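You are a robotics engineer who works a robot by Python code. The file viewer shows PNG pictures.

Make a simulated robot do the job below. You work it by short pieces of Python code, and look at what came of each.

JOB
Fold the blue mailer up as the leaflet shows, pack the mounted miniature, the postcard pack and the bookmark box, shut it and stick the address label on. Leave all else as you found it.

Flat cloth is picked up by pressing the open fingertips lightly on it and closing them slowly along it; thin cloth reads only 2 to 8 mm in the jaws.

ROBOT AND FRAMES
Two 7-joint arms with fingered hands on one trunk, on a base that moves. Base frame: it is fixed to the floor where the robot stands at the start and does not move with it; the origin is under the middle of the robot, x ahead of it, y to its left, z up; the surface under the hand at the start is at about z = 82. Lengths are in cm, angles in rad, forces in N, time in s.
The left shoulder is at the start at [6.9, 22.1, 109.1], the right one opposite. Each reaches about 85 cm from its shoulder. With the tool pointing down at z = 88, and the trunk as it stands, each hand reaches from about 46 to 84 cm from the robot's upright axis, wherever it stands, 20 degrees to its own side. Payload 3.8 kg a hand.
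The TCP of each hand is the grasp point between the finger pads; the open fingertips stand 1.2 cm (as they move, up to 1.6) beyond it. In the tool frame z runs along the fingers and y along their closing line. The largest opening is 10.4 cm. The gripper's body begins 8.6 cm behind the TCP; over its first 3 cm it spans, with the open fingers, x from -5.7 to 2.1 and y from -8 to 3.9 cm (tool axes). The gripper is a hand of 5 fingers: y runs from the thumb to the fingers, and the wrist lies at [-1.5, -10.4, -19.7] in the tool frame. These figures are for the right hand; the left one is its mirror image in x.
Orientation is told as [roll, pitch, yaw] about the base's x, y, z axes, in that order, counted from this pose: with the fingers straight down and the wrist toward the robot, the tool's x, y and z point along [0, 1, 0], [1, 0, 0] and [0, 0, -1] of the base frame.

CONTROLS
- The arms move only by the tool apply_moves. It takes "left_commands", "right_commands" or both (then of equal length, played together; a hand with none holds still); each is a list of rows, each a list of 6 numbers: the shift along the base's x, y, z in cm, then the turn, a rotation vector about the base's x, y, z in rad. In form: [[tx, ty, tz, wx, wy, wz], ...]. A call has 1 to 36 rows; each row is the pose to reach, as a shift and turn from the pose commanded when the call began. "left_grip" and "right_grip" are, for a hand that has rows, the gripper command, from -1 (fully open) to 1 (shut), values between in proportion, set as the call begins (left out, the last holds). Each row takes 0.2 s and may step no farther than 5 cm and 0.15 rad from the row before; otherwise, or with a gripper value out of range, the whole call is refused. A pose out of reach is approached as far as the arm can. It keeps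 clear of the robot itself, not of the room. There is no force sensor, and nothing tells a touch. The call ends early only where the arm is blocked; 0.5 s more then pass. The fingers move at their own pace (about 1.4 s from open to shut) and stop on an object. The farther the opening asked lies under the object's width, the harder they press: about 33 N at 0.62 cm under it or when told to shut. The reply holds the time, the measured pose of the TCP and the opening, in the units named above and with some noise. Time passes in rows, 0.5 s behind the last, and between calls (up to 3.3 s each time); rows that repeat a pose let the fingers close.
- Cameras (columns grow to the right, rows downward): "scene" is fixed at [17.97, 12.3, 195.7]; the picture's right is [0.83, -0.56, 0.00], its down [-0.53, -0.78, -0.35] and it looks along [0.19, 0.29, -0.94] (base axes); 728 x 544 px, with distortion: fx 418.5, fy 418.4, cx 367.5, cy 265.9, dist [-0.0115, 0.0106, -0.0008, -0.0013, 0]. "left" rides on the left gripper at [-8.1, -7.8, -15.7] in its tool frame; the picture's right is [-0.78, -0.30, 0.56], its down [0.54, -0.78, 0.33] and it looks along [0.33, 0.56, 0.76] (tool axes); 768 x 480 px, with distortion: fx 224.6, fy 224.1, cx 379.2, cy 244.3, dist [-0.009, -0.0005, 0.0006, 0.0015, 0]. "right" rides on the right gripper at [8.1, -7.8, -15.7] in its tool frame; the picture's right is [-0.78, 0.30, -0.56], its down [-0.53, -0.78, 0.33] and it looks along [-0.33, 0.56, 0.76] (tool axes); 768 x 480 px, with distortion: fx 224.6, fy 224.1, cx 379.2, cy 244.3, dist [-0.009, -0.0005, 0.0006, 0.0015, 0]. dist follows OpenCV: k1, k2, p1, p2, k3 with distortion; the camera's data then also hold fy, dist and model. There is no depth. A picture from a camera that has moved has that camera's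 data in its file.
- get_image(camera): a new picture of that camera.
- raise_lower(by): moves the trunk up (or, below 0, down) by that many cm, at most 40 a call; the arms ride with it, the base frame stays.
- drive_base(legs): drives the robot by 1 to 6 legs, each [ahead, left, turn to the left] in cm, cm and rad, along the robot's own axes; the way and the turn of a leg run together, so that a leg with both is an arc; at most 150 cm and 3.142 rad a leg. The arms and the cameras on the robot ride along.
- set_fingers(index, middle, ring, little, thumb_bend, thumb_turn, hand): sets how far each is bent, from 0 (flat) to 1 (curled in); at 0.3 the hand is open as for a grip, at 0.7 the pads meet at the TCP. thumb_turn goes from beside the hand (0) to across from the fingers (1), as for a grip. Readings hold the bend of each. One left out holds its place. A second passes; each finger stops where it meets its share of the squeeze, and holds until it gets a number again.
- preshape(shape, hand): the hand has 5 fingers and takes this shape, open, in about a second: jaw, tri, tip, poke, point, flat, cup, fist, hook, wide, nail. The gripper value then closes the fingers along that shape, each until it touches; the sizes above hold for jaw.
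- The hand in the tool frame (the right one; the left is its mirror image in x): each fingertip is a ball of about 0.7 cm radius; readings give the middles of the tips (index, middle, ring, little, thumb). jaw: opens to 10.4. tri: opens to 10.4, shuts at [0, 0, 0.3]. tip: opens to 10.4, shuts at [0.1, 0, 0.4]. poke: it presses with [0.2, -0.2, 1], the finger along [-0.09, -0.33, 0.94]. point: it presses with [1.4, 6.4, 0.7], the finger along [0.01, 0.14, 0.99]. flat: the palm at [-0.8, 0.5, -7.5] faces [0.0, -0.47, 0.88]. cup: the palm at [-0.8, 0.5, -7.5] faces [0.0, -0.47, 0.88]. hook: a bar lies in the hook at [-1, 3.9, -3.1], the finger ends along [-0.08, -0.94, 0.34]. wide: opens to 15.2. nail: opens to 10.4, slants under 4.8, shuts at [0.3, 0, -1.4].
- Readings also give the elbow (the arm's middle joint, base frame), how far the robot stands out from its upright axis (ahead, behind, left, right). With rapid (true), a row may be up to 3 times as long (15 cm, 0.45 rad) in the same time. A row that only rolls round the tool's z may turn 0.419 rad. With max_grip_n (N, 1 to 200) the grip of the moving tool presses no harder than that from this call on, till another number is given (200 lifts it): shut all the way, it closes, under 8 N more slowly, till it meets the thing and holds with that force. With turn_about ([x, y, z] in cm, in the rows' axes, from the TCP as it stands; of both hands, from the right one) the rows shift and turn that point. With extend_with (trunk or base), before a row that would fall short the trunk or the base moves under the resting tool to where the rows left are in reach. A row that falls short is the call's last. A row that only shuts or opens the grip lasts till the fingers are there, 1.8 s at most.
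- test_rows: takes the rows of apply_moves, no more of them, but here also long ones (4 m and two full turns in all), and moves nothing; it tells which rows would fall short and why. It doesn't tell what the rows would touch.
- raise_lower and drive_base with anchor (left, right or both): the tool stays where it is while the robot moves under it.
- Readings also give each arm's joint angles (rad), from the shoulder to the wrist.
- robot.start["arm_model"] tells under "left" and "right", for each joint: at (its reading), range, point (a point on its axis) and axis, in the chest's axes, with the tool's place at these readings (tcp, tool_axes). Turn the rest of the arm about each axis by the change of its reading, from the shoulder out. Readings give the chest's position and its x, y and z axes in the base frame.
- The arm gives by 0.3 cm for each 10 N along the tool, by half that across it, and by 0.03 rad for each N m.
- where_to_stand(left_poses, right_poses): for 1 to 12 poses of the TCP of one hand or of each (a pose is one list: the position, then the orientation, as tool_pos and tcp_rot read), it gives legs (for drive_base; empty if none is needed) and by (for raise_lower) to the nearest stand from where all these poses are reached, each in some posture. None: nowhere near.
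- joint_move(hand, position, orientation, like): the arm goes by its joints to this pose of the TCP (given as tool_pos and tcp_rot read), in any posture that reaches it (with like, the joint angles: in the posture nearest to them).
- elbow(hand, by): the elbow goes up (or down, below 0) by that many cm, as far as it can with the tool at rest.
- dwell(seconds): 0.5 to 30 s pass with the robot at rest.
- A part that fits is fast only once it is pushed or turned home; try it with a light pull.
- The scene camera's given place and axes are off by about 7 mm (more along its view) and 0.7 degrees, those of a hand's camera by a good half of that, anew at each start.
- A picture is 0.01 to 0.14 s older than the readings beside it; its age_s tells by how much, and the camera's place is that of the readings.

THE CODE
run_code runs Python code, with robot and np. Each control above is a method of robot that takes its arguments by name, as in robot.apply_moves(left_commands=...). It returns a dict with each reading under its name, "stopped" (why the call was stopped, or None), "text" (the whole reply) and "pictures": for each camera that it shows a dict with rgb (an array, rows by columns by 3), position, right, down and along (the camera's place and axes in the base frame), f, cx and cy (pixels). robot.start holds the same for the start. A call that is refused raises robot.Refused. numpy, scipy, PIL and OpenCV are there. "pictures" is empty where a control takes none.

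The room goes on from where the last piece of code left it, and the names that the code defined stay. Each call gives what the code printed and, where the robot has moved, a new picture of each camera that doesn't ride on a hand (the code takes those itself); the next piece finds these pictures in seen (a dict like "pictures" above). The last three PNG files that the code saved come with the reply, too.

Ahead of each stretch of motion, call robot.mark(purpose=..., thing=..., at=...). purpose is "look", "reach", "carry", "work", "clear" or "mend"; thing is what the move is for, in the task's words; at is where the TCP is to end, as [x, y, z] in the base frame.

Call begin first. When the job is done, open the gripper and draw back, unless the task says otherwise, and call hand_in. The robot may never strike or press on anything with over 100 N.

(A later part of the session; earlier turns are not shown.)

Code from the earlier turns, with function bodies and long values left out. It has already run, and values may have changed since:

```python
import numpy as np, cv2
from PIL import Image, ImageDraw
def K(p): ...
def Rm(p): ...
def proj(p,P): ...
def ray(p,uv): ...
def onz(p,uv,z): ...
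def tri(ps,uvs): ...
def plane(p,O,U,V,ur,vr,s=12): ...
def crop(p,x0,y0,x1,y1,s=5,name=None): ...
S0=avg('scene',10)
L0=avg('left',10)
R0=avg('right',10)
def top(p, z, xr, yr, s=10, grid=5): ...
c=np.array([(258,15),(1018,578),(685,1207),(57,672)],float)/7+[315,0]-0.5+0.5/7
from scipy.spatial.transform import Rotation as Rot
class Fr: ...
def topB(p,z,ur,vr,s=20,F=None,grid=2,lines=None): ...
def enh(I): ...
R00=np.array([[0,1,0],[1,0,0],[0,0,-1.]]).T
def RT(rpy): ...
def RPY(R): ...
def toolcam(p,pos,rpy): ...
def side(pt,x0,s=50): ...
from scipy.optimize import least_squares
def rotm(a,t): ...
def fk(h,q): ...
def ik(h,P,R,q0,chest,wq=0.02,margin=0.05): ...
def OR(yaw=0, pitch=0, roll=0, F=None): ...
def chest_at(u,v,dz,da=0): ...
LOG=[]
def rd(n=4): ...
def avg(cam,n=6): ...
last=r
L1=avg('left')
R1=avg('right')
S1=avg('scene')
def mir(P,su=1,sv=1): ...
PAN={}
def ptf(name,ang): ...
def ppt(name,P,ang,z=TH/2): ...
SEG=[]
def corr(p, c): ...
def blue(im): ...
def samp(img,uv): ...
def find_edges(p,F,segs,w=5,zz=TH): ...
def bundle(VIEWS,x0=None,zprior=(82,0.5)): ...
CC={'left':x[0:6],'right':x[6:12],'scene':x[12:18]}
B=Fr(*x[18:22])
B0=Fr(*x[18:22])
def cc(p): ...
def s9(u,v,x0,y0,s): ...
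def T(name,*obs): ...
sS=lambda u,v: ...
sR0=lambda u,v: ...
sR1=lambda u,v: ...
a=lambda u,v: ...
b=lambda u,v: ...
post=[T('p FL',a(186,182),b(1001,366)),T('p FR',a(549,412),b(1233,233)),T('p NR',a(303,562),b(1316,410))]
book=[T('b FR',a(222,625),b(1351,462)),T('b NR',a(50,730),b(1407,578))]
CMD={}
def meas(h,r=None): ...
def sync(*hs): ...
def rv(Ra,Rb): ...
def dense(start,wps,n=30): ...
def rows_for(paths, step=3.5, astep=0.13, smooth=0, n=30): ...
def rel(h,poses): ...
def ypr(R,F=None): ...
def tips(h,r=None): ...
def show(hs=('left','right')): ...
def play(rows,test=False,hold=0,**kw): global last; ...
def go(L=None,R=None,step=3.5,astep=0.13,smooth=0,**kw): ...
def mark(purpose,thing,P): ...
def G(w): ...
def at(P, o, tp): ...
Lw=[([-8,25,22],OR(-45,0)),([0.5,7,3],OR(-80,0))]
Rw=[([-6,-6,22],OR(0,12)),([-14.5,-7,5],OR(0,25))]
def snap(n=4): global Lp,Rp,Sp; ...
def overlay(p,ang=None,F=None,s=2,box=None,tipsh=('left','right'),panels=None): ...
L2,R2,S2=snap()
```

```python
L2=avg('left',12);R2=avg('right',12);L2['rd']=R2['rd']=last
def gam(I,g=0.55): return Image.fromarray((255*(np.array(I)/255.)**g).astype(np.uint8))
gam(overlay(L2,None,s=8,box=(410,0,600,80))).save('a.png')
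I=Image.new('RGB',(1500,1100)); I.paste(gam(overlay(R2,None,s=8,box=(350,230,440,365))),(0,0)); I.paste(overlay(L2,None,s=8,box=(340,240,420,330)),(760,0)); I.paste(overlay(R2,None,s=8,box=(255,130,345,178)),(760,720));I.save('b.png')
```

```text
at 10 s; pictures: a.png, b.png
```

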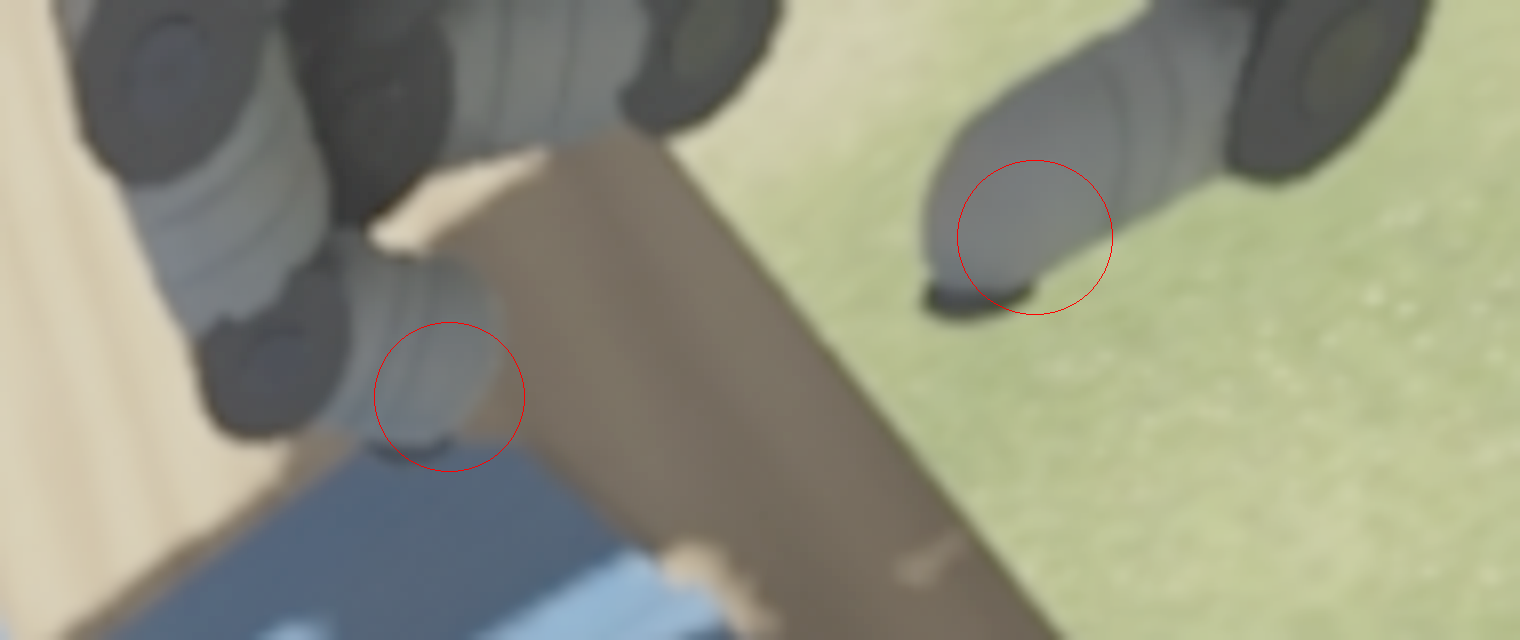

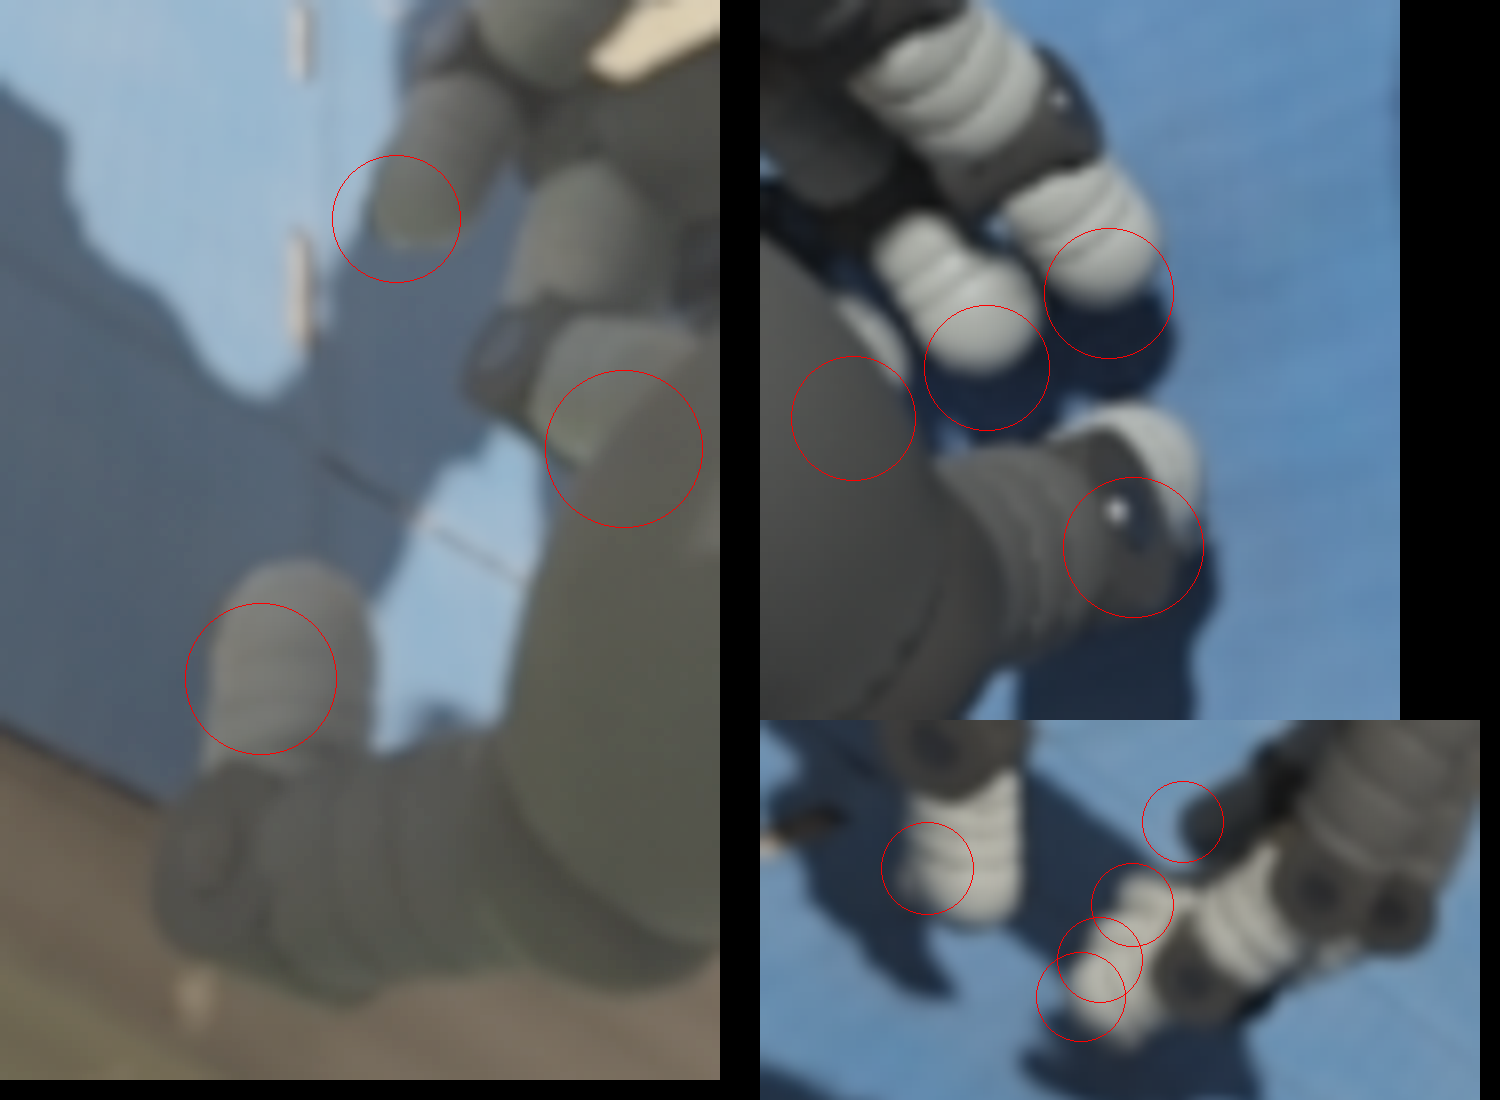

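```python
PTS=[]
def addtip(p,h,i,uv): PTS.append((p,tips(h,p['rd'])[i],np.array(uv)-0.44))
addtip(L2,'left',0,(382.9,271.9));addtip(L2,'left',1,(367.1,279.4));addtip(L2,'left',4,(387.5,297.8));addtip(L2,'right',4,(535.6,25.6));addtip(L2,'right',0,(464,43.1))
addtip(R2,'right',4,(386.9,309.4));addtip(R2,'right',0,(403.1,253.8));addtip(R2,'left',4,(281.5,149.8));addtip(R2,'left',0,(300.6,165.6))
def bundle(VIEWS,zprior=(82,0.5),ws=(12,8,4,3)):
    nv=len(VIEWS)
    x=np.r_[CC['left'],CC['right'],CC['scene'],B0.o[0],B0.o[1],B0.a,B0.o[2],1.0,np.zeros(6*nv)]
    ix={'left':0,'right':6,'scene':12}; vi={id(p):i for i,p in enumerate(VIEWS)}
    def cam(x,i):
        p=VIEWS[i]; k=ix[p['cam']]; return corr(p,x[k:k+6]+(x[23+6*i:29+6*i] if k<12 else 0))
    for w in ws:
        F=Fr(*x[18:22]); OB=[find_edges(cam(x,i),F,[s*x[22] for s in SEG],w if 'rd' in VIEWS[i] else min(w,4)) for i in range(nv)]; sc=x[22]
        OB=[tuple(np.array(a) for a in zip(*o)) for o in OB]
        def res(x):
            F=Fr(*x[18:22]); out=[]
            for i,o in enumerate(OB):
                if len(o): out.append(((proj(cam(x,i),F.w(o[0]*[x[22]/sc,x[22]/sc,1]))-o[1])*o[2]).sum(1)/(1.3 if 'rd' in VIEWS[i] else 0.8))
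            r=np.concatenate(out); r=np.sign(r)*np.sqrt(2*(np.sqrt(1+r*r)-1))
            rp=np.concatenate([(proj(cam(x,vi[id(p)]),X)[0]-uv)/1.5 for p,X,uv in PTS])
            return np.r_[rp,r,x[0:12]/np.tile([.3,.3,.3,.006,.006,.006],2),x[12:18]/[.5,.5,.9,.01,.01,.01],(x[21]-zprior[0])/zprior[1],(x[22]-1)/.02,x[23:]/np.tile([.07,.07,.07,.002,.002,.002],nv)]
        s=least_squares(res,x,x_scale='jac'); x=s.x
        print(w,[len(o[0]) if len(o) else 0 for o in OB],s.cost)
    sd=np.sqrt(np.diag(np.linalg.inv(s.jac.T@s.jac)))
    print(x[:18].reshape(3,6)); print(x[18:23],sd[18:23]); print(s.fun[:2*len(PTS)]*1.5)
    return x
VIEWS=[L0,R0,S0,L1,R1,S1,L2,R2]
x=bundle(VIEWS)
CC={'left':x[0:6],'right':x[6:12],'scene':x[12:18]}
B=Fr(*x[18:22]); B0=Fr(*x[18:22]); show()
def sideview(p,O,U,ur,zr,s=80,marks=()):
    U=np.array(U,float); O=np.array(O,float)
    im=plane(cc(p),B.w(O+U*ur[0]+[0,0,zr[1]]),B.R@U,[0,0,-1],(0,ur[1]-ur[0]),(0,zr[1]-zr[0]),s)
    I=gam(Image.fromarray(im),0.7);d=ImageDraw.Draw(I)
    for a in range(int(np.ceil(ur[0])),int(ur[1])+1):
        for z in range(int(np.ceil(zr[0])),int(zr[1])+1):
            u=(a-ur[0])*s;v=(zr[1]-z)*s; d.ellipse([u-1,v-1,u+1,v+1],fill=(255,0,0)); d.text((0,v),str(z),fill=(255,255,0))
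        d.text(((a-ur[0])*s,0),str(a),fill=(255,255,0))
    for X in marks:
        X=B.l(X); u=((X-O)@U-ur[0])*s; v=(zr[1]-X[2])*s; d.ellipse([u-.7*s,v-.7*s,u+.7*s,v+.7*s],outline=(0,255,0))
    return I
sideview(L2,[0,-7,0],[1,0,0],(-23,-9),(2,11),marks=tips('right')[[0,4]]).save('a.png')
sideview(R2,[0,-7,0],[1,0,0],(-23,-9),(2,11),marks=tips('right')[[0,4]]).save('b.png')
overlay(L2,{}).save('c.png')
```

```text
12 [116, 90, 103, 97, 124, 108, 57, 76] 69.3994170787917
8 [109, 84, 96, 90, 116, 99, 66, 75] 58.04108781341026
4 [108, 84, 96, 90, 116, 99, 69, 78] 55.965361419611156
3 [109, 84, 97, 90, 116, 102, 64, 80] 53.89896154841354
[[-0.006  0.29   0.058  0.002  0.009 -0.005]
 [-0.451  0.114 -0.771  0.    -0.     0.006]
 [-0.575  0.253  0.487  0.004 -0.007  0.003]]
[44.273 38.361  0.24  82.11   0.998] [0.054 0.059 0.002 0.065 0.002]
[-0.329 -2.251  0.344 -0.304 -1.853  2.729  0.934 -1.284  0.251  0.822 -0.046  1.689 -0.201  1.582 -1.136 -1.166 -1.467 -1.208]
left: tcp [1.17 6.84 3.02] ypr [-79.7  -0.1  -0.1] dev [0.1  0.25 0.19] [0.001 0.001 0.007] w 1.2 idx [0.79 5.44 2.63] mid [2.52 5.72 2.57] thumb [0.9  8.2  2.82]
   bend [0.65, 0.65, 0.65, 0.65, 0.65, 1.0] q [0.796, 0.469, -0.716, 1.449, 1.246, -1.311, -0.843] elbow [-28.  33.  19.]
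right: tcp [-13.92  -7.47   4.79] ypr [-0.1 24.7  0. ] dev [ 0.03 -0.09 -0.04] [0.    0.005 0.   ] w 4.12 idx [-12.14  -7.37   7.21] mid [-16.26  -8.38   8.86] thumb [-17.08  -7.31   5.09]
   bend [0.65, 0.93, 0.95, 0.96, 0.42, 1.0] q [1.932, 0.176, -2.557, 2.393, -2.861, 1.648, -0.527] elbow [-19. -26.  43.]
at 10 s; pictures: a.png, b.png, c.png
```

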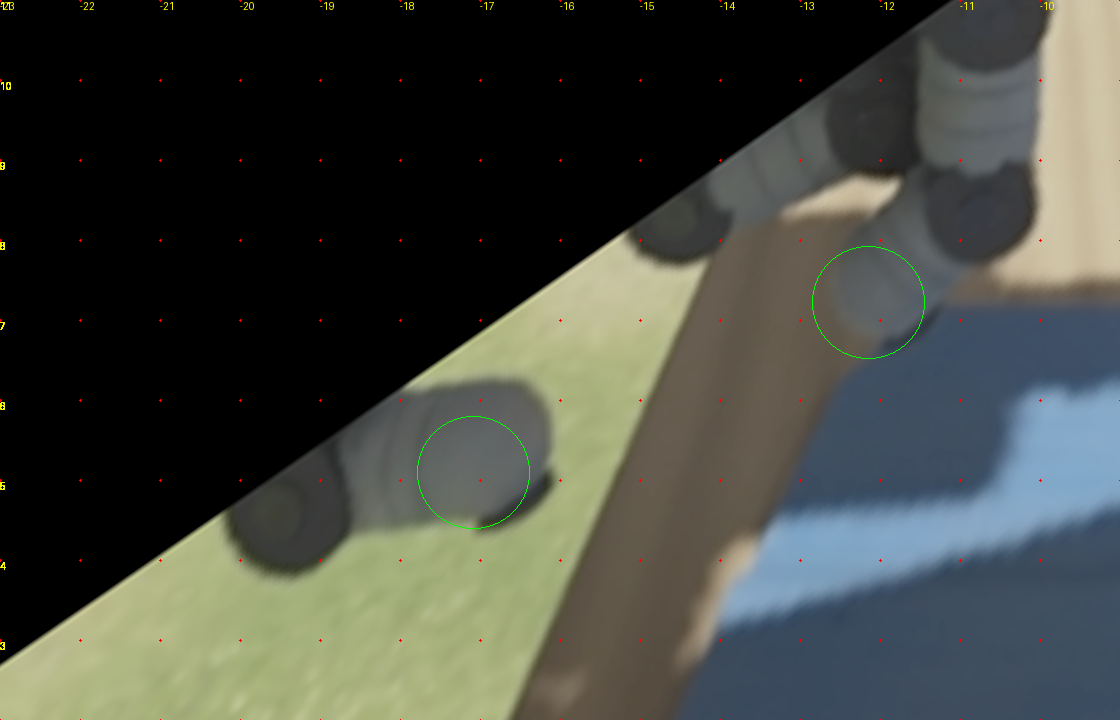

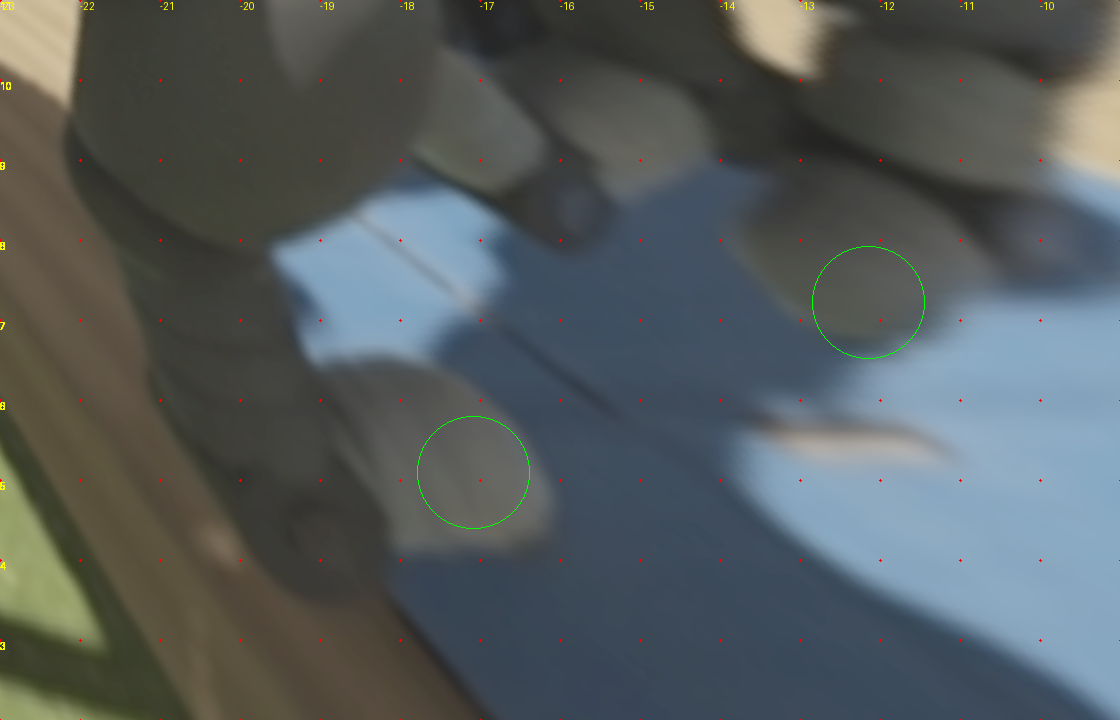

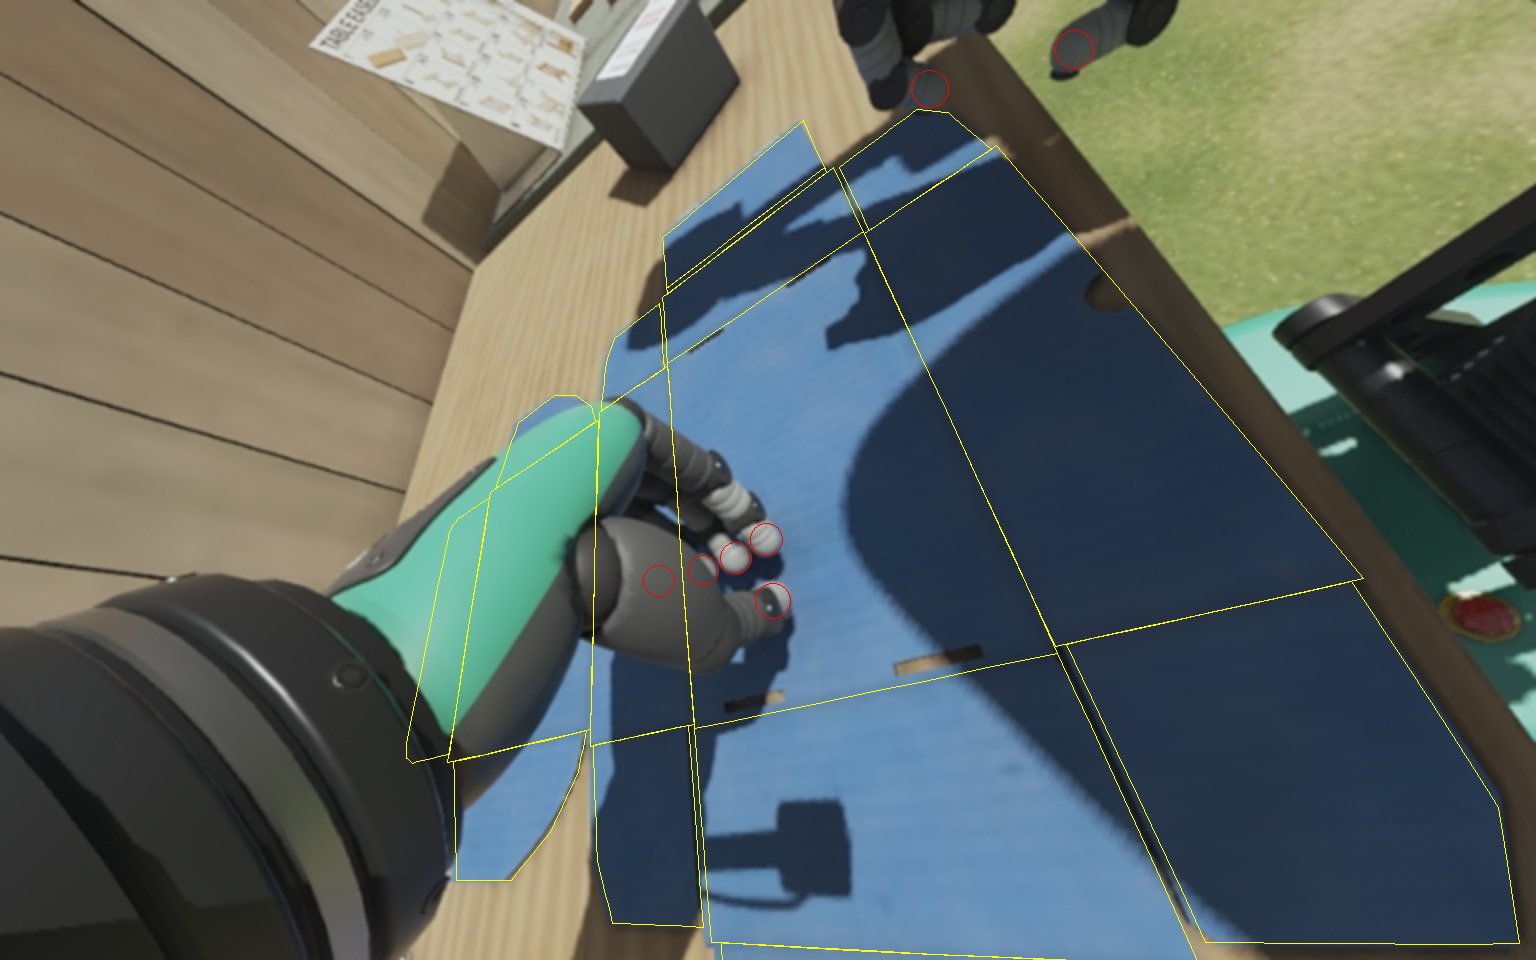

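```python
for h in CMD:
    p,R=meas(h); CMD[h]=(CMD[h][0]+0.7*(p-CMD[h][0]),Rot.from_rotvec(0.7*rv(CMD[h][1],R)).as_matrix()@CMD[h][1])
def chest(r=None):
    r=r or last; return np.array(r['chest position']),np.array(r['chest axes']).T
print(B.l(chest()[0]))
mark('reach','blue mailer front wall',[-13,-7,2.2])
Lw=[([1.2,7,1.7],OR(-80,0)),([1.2,7,0.95],OR(-80,0))]
Rw=[([-13,-7,3.0],OR(0,15)),([-13,-7,2.3],OR(0,15))]
go(Lw,Rw,step=[2,0.4],right_grip=G(6.5)); show(); print(last['right_fingertips'],last['left_fingertips'])
L3,R3,S3=snap(10)
sideview(L3,[0,-7,0],[1,0,0],(-22,-7),(-1,8),marks=tips('right')[[0,4]]).save('a.png')
sideview(R3,[0,-7,0],[1,0,0],(-22,-7),(-1,8),marks=tips('right')[[0,4]]).save('b.png')
```

```text
[-51.124  -0.247  38.35 ]
["left joints allow a turn about the tool's z of: [1.222, -2.793]", "right joints allow a turn about the tool's z of: [5.061, 0.0]"]
left: tcp [1.2  6.88 1.33] ypr [-80.    0.1  -0.1] dev [-0.   -0.12  0.38] [-0.001  0.001 -0.001] w 1.32 idx [0.9  5.53 0.94] mid [2.54 5.76 0.88] thumb [0.86 8.28 1.03]
   bend [0.66, 0.65, 0.65, 0.65, 0.65, 1.0] q [0.78, 0.454, -0.721, 1.408, 1.241, -1.286, -0.885] elbow [-28.  33.  19.]
right: tcp [-13.07  -6.79   2.42] ypr [ 0.  15.1 -0.3] dev [-0.07  0.21  0.12] [-0.005 -0.002 -0.001] w 6.53 idx [-9.38 -6.84  3.52] mid [-14.69  -7.69   6.82] thumb [-17.09  -6.74   1.54]
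   bend [0.47, 0.93, 0.95, 0.96, 0.39, 1.0] q [1.916, 0.267, -2.508, 2.314, -2.787, 1.424, -0.658] elbow [-19. -28.  43.]
[[-0.05, 3.85, -0.1], [-0.92, -0.42, -4.67], [-2.54, -0.69, -5.55], [-3.63, -0.77, -6.21], [0.05, -4.11, -0.2]] [[-0.53, 1.28, 0.39], [1.13, 1.34, 0.45], [2.67, 1.4, -0.07], [4.34, 1.49, -1.21], [-0.09, -1.44, 0.3]]
at 11 s; pictures: scene, a.png, b.png
```

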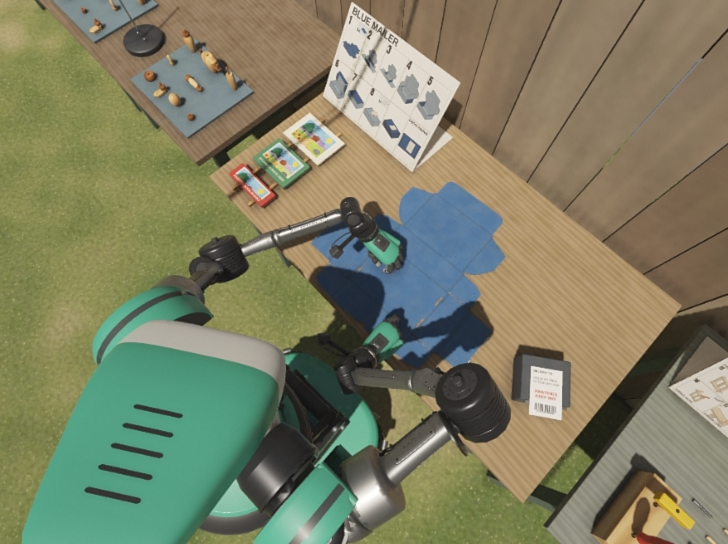

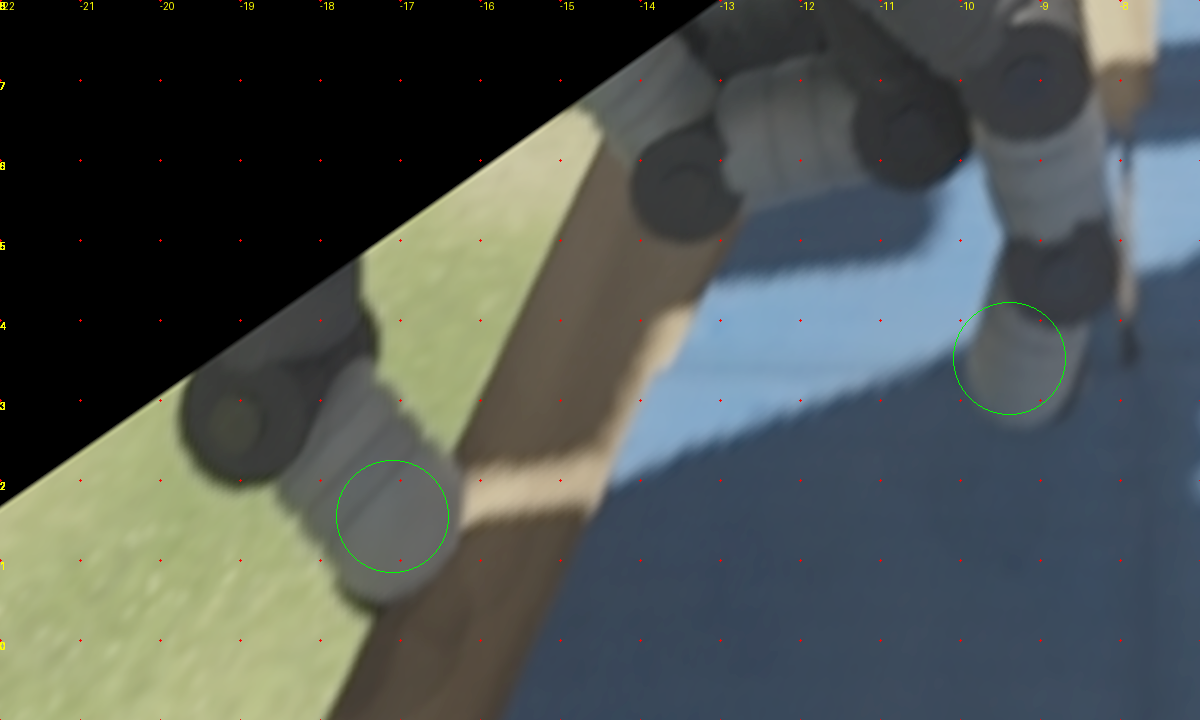

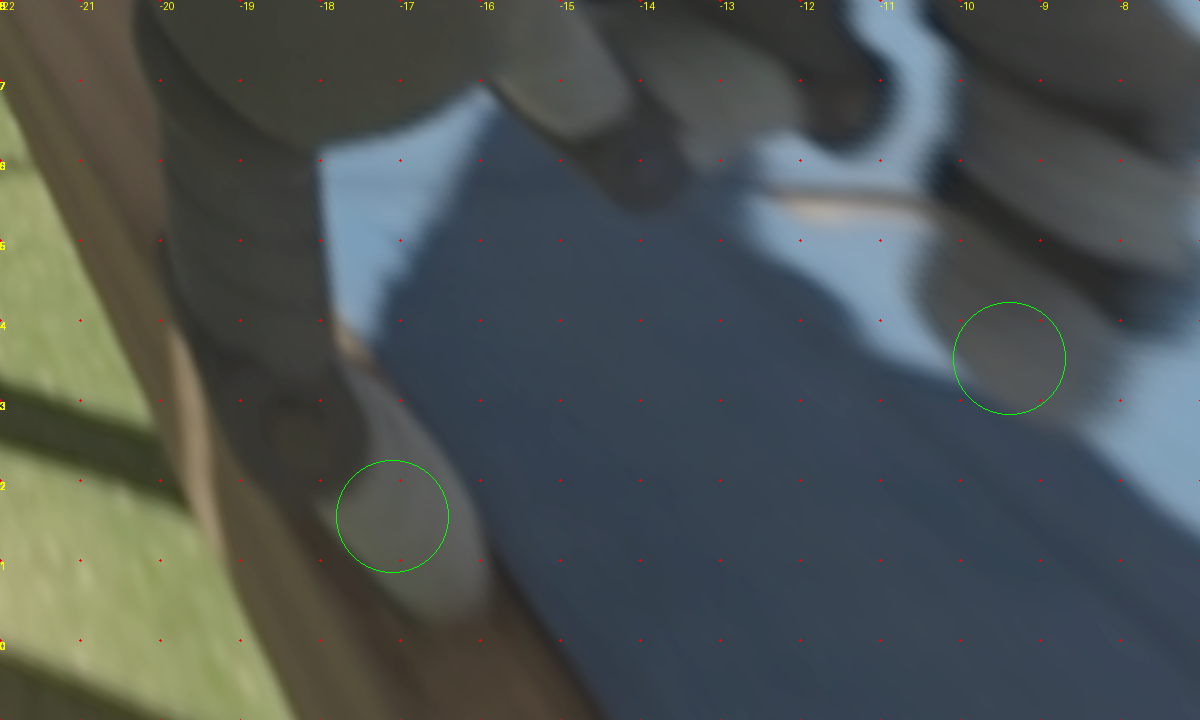

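```python
CMD['right']=(CMD['right'][0]+B.R@np.array([-0.03,0.1,0.05]),CMD['right'][1])
mark('reach','blue mailer front wall',[-13,-7,0.7])
o=OR(0,13); tp=[0.1,-3.35,-1.2]
go(None,[at([-16.5,-7,1.3],o,tp)],step=0.6,right_grip=G(5.2)); show(['right']); print(last['right_fingertips'])
tp=last['right_fingertips'][4]; print('slant at pitch 0',np.degrees(np.arcsin((tp[2]+2.45)/2.4)))
```

```text
["right joints allow a turn about the tool's z of: [5.061, 0.0]"]
right: tcp [-12.91  -7.18   0.91] ypr [ 0.  13.4 -0.2] dev [ 0.06 -0.08  0.03] [-0.003 -0.007 -0.   ] w 5.12 idx [-10.5   -7.09   2.56] mid [-14.42  -8.13   5.48] thumb [-15.96  -7.05   1.49]
   bend [0.63, 0.94, 0.96, 0.97, 0.38, 1.0] q [1.895, 0.272, -2.522, 2.285, -2.794, 1.381, -0.66] elbow [-19. -29.  42.]
[[0.09, 2.72, -1.05], [-0.96, -0.41, -4.79], [-2.49, -0.71, -5.58], [-3.66, -0.79, -6.34], [0.13, -2.84, -1.27]]
slant at pitch 0 29.45018572087345
at 12 s; pictures: scene
```

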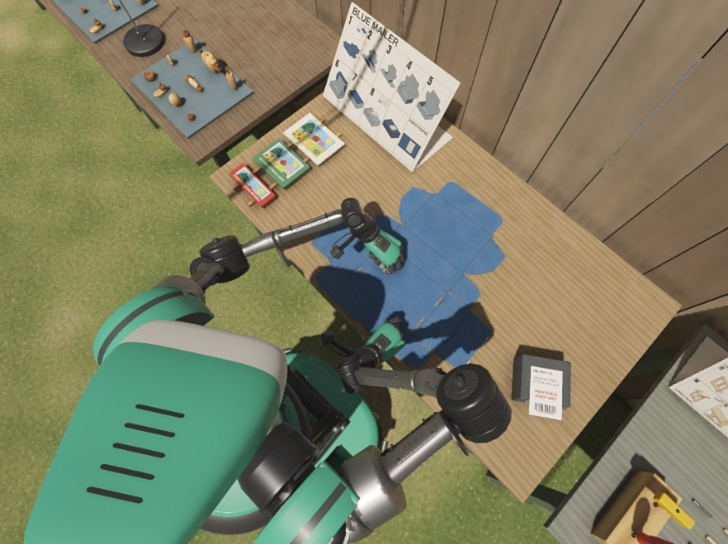

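```python
L4,R4,S4=snap(10)
sideview(L4,[0,-7.05,0],[1,0,0],(-21,-8),(-1,6),s=110,marks=tips('right')[[0,4]]).save('a.png')
sideview(R4,[0,-7.05,0],[1,0,0],(-21,-8),(-1,6),s=110,marks=tips('right')[[0,4]]).save('b.png')
```

```text
at 12 s; pictures: a.png, b.png
```

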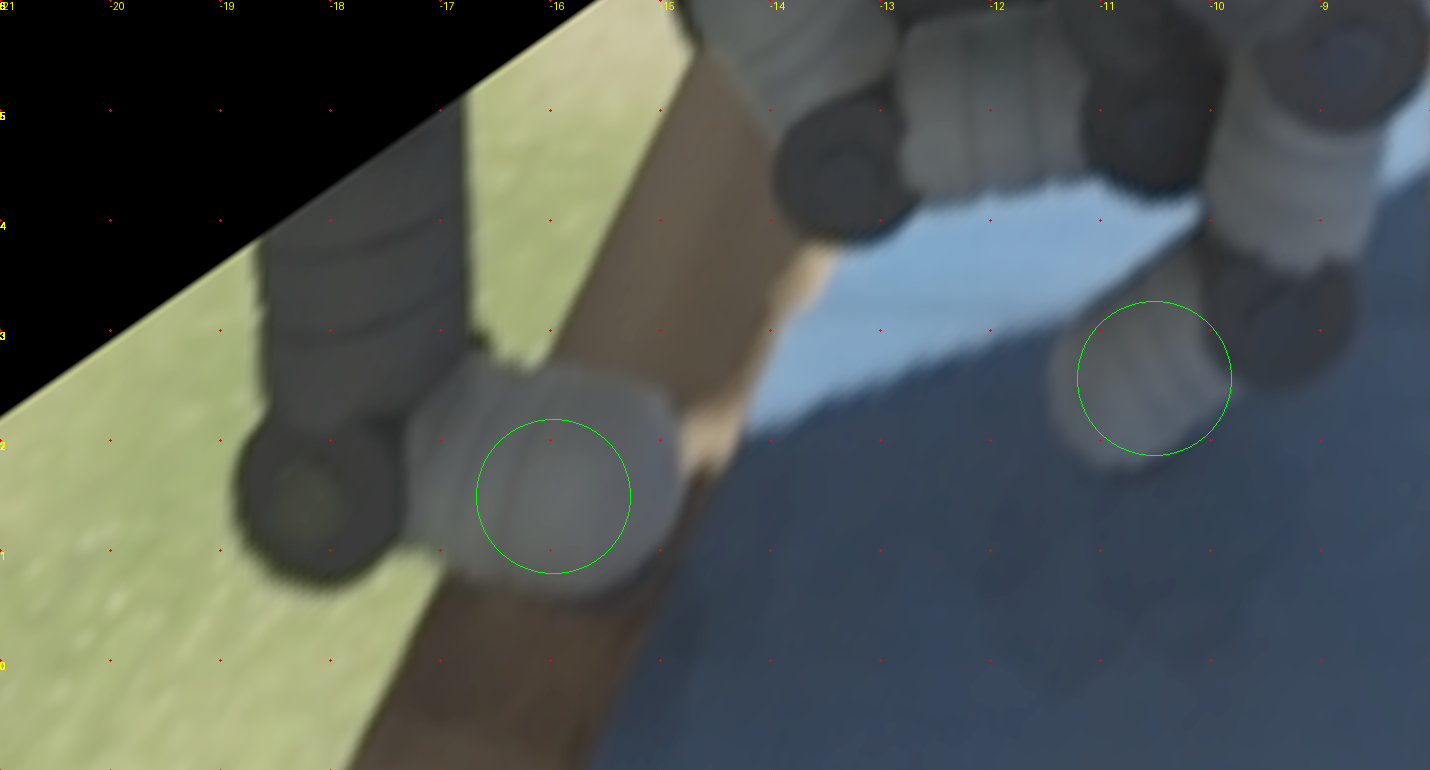

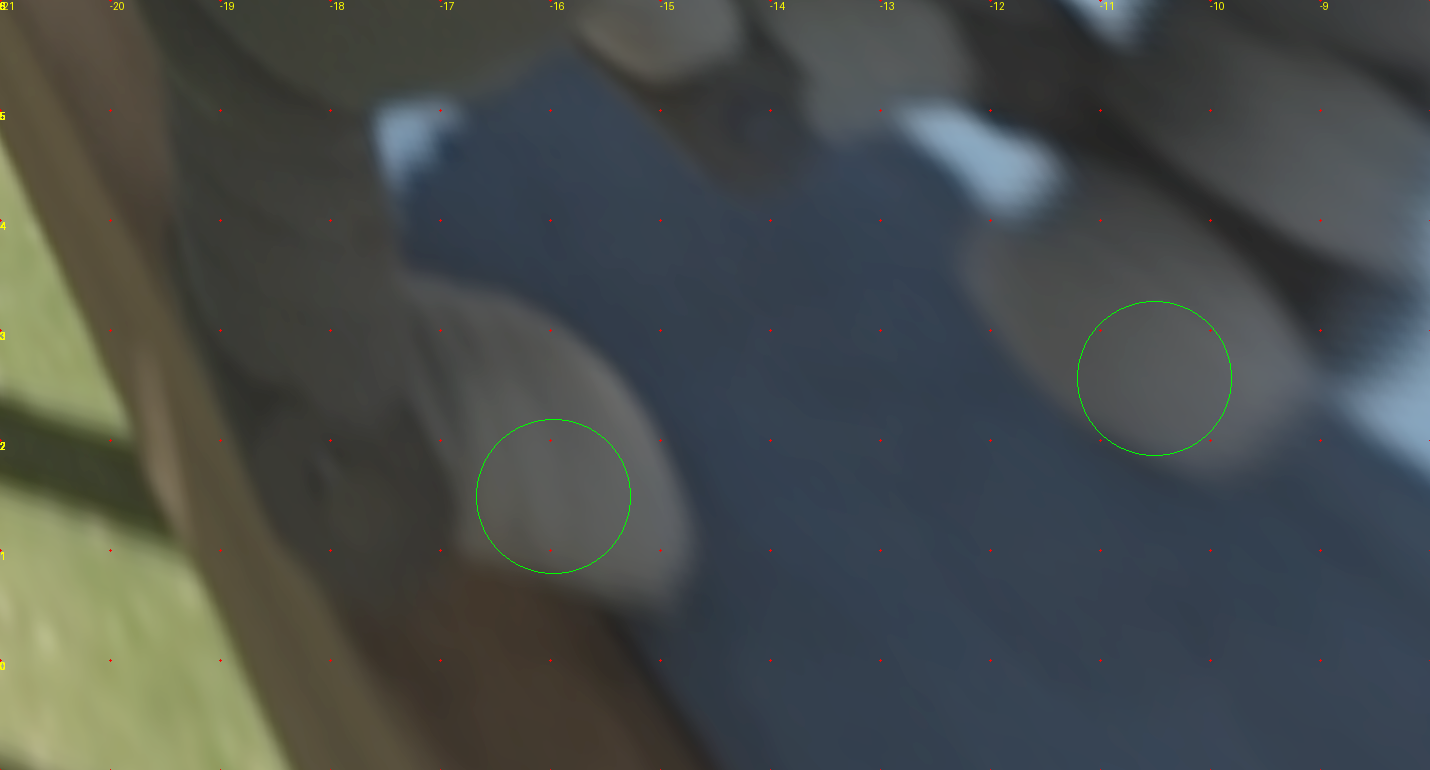

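```python
o=OR(0,10.5); tp=[0.13,-2.7,-1.3]
go(None,[at([-16.65,-7,1.05],o,tp),at([-16.65,-7,0.6],o,tp)],step=[0.8,0.3]); show(); print(last['right_fingertips'])
L5,R5,S5=snap(10)
sideview(L5,[0,-7.05,0],[1,0,0],(-21,-8),(-1.5,5),s=110,marks=tips('right')[[0,4]]).save('a.png')
```

```text
["right joints allow a turn about the tool's z of: [5.061, 0.0]"]
left: tcp [1.17 6.71 1.31] ypr [-80.1   0.1   0.1] dev [-0.03 -0.29  0.36] [-0.002 -0.001 -0.003] w 1.18 idx [0.84 5.32 0.88] mid [2.45 5.74 0.86] thumb [0.89 7.95 1.03]
   bend [0.65, 0.65, 0.65, 0.65, 0.65, 1.0] q [0.778, 0.454, -0.719, 1.408, 1.243, -1.285, -0.887] elbow [-28.  33.  19.]
right: tcp [-13.82  -7.04  -0.02] ypr [-0.  10.4 -0. ] dev [-0.06  0.09  0.17] [ 0.     0.001 -0.001] w 5.13 idx [-10.79  -7.05   1.71] mid [-15.11  -7.93   4.47] thumb [-17.28  -7.04   0.6 ]
   bend [0.56, 0.93, 0.95, 0.96, 0.38, 1.0] q [1.881, 0.278, -2.522, 2.278, -2.775, 1.344, -0.668] elbow [-19. -29.  42.]
[[-0.01, 3.29, -1.15], [-0.89, -0.46, -4.65], [-2.49, -0.71, -5.58], [-3.63, -0.79, -6.19], [0.0, -3.29, -1.24]]
at 13 s; pictures: scene, a.png
```

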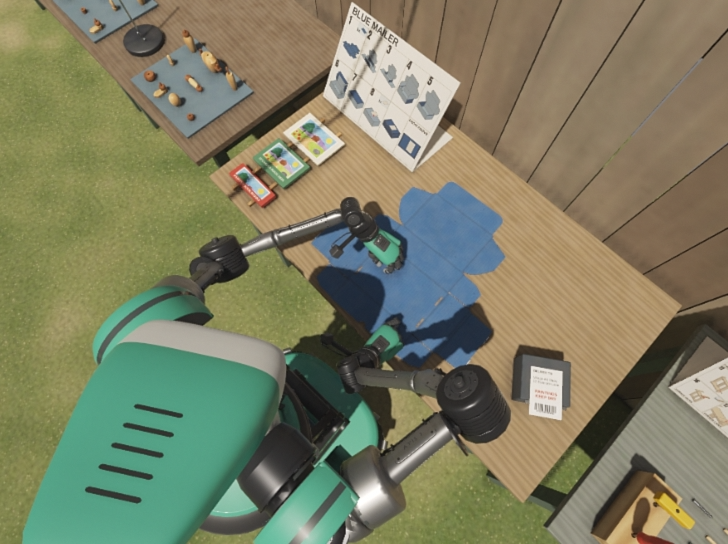

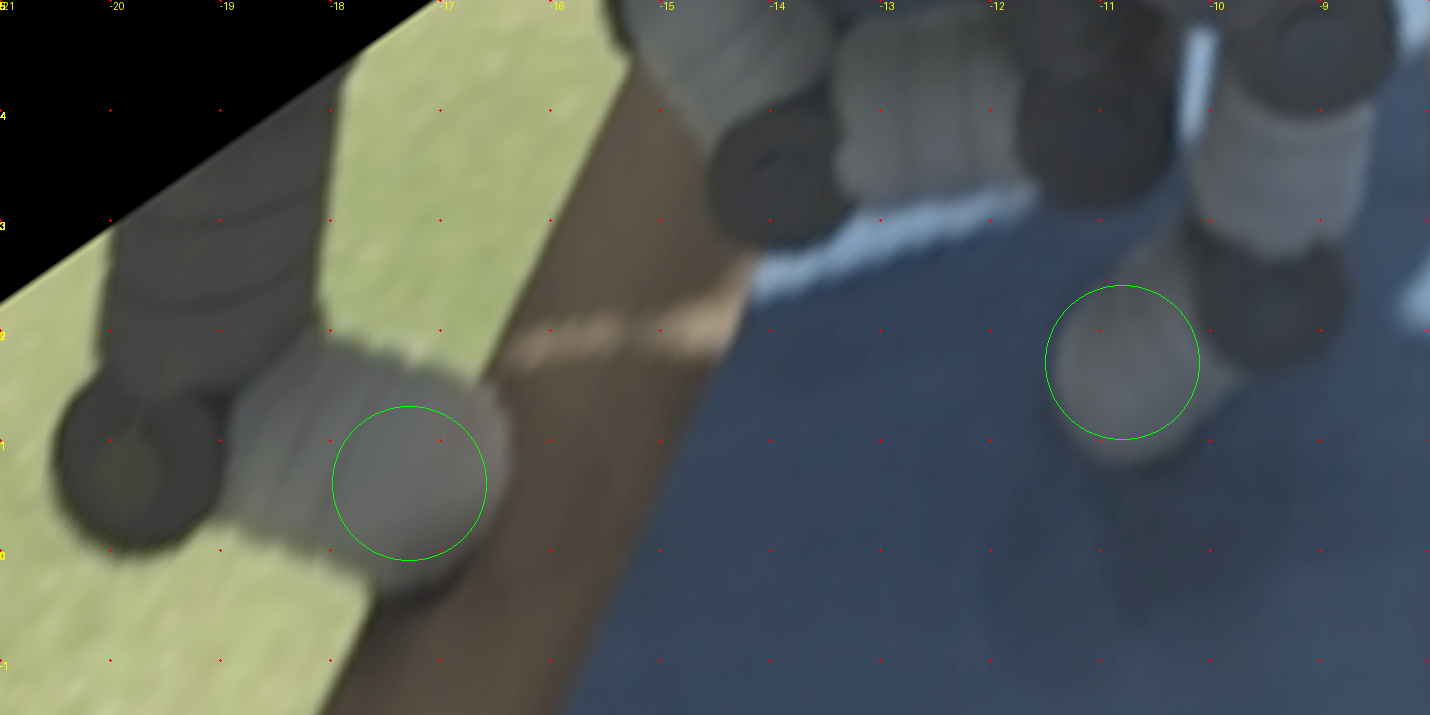

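```python
def shift(h,d,o=None): return (B.l(CMD[h][0])+np.array(d,float),CMD[h][1] if o is None else o)
mark('work','blue mailer front wall',[-12,-7,0])
go(None,[shift('right',[1.9,0,0])],step=0.4); show(); print(last['right_fingertips'])
L6,R6,S6=snap(10)
sideview(L6,[0,-7.05,0],[1,0,0],(-21,-8),(-1.5,5),s=110,marks=tips('right')[[0,4]]).save('a.png')
gam(overlay(R6,{},s=3,box=(0,100,480,400)),0.7).save('b.png')
```

```text
["right joints allow a turn about the tool's z of: [5.061, 0.0]"]
left: tcp [1.26 6.81 1.47] ypr [-80.2   0.1   0.1] dev [ 0.06 -0.19  0.52] [-0.002 -0.002 -0.004] w 1.1 idx [0.96 5.14 1.04] mid [2.54 5.84 1.02] thumb [0.97 8.23 1.18]
   bend [0.63, 0.65, 0.65, 0.65, 0.66, 1.0] q [0.78, 0.454, -0.721, 1.408, 1.241, -1.286, -0.885] elbow [-28.  33.  19.]
right: tcp [-12.13  -7.05   0.2 ] ypr [-0.  10.3  0.1] dev [-0.28  0.08  0.39] [ 0.001  0.004 -0.001] w 5.24 idx [-9.1  -7.06  1.92] mid [-13.42  -7.94   4.69] thumb [-15.81  -7.06   0.76]
   bend [0.56, 0.93, 0.95, 0.96, 0.38, 1.0] q [1.901, 0.288, -2.517, 2.238, -2.758, 1.286, -0.7] elbow [-19. -29.  43.]
[[-0.01, 3.29, -1.15], [-0.89, -0.46, -4.65], [-2.49, -0.71, -5.58], [-3.63, -0.79, -6.19], [-0.01, -3.52, -1.21]]
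at 15 s; pictures: scene, a.png, b.png
```

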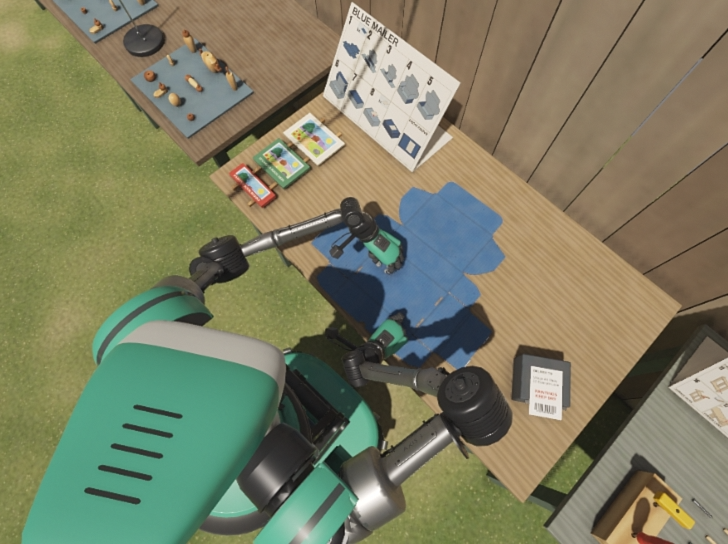

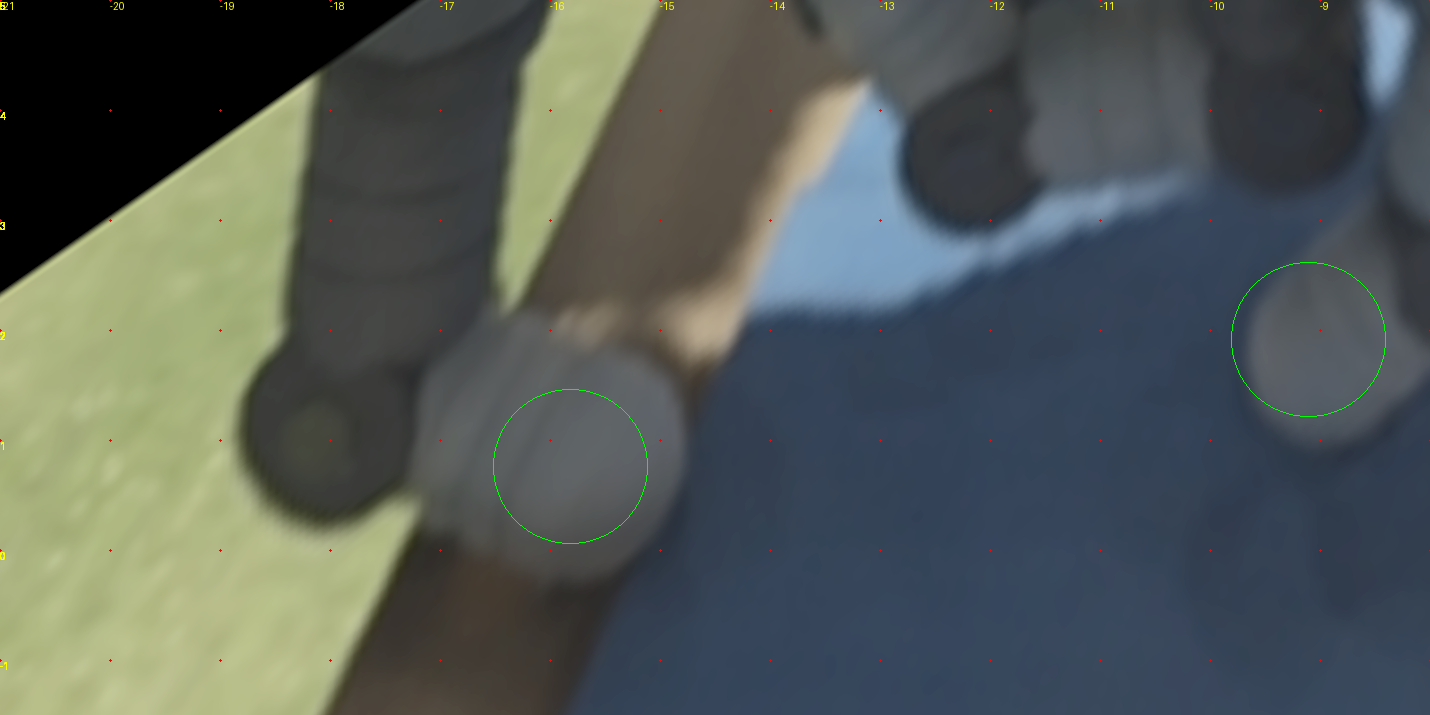

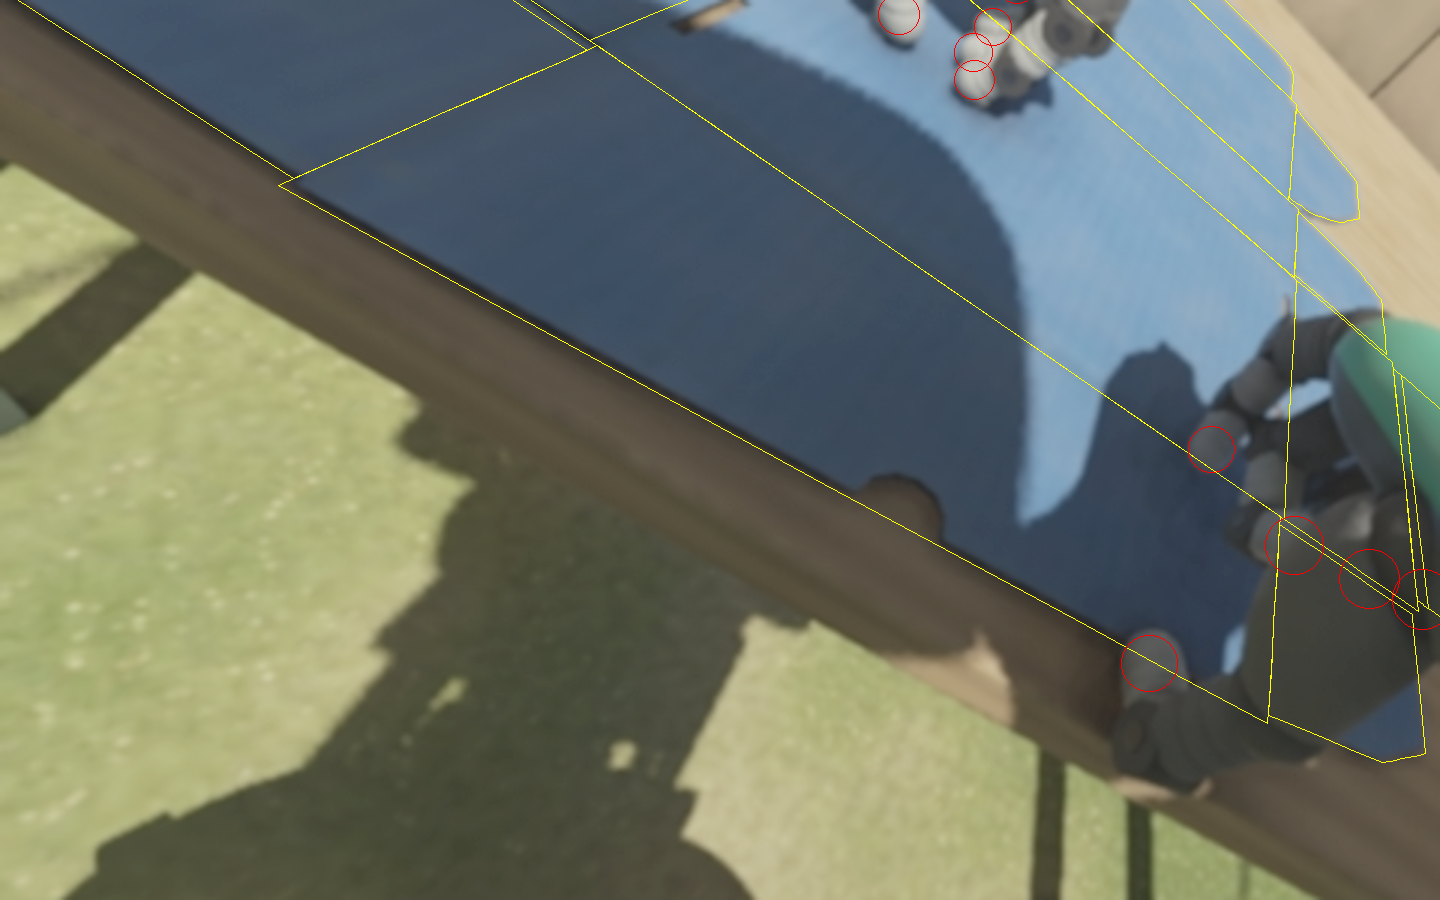

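```python
def tipcmd(h,tp): return B.l(CMD[h][0]+CMD[h][1]@np.array(tp,float))
tp=[0,-3.29,-1.24]; print(tipcmd('right',tp))
def arcF(th,r,off): # point at radius r along the front wall, off = toward its inner face
    t=np.radians(th); return np.array([-7.85-r*np.cos(t)+off*np.sin(t),-7.05,0.1+r*np.sin(t)+off*np.cos(t)])
o=OR(0,10.5)
go(None,[at(arcF(t,7.55,0.6),o,tp) for t in (0,4,8,12,16)],step=0.5); show(); print(last['right_fingertips'])
L7,R7,S7=snap(8)
sideview(L7,[0,-7.05,0],[1,0,0],(-21,-6),(-1.5,7),s=100,marks=tips('right')[[0,4]]).save('a.png')
gam(overlay(R7,{},s=2),0.7).save('b.png')
```

```text
[-15.319  -7.13    0.433]
["right joints allow a turn about the tool's z of: [5.061, -0.175]"]
left: tcp [1.33 6.82 1.3 ] ypr [-80.2  -0.    0.1] dev [ 0.13 -0.18  0.35] [ 0.    -0.002 -0.004] w 1.32 idx [0.99 5.49 0.85] mid [2.61 5.84 0.85] thumb [1.1  8.3  0.98]
   bend [0.66, 0.66, 0.65, 0.65, 0.64, 1.0] q [0.78, 0.454, -0.721, 1.408, 1.239, -1.286, -0.885] elbow [-28.  33.  19.]
right: tcp [-11.59  -7.09   2.23] ypr [-0.  10.6 -0. ] dev [-0.11 -0.04  0.09] [-0.    -0.002 -0.001] w 5.23 idx [-8.57 -7.1   3.97] mid [-12.9   -7.98   6.72] thumb [-15.16  -7.05   2.81]
   bend [0.56, 0.93, 0.95, 0.96, 0.38, 1.0] q [1.962, 0.314, -2.498, 2.272, -2.717, 1.274, -0.728] elbow [-20. -30.  44.]
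[[-0.01, 3.29, -1.15], [-0.89, -0.46, -4.65], [-2.49, -0.71, -5.58], [-3.63, -0.79, -6.19], [0.04, -3.4, -1.23]]
at 16 s; pictures: scene, a.png, b.png
```

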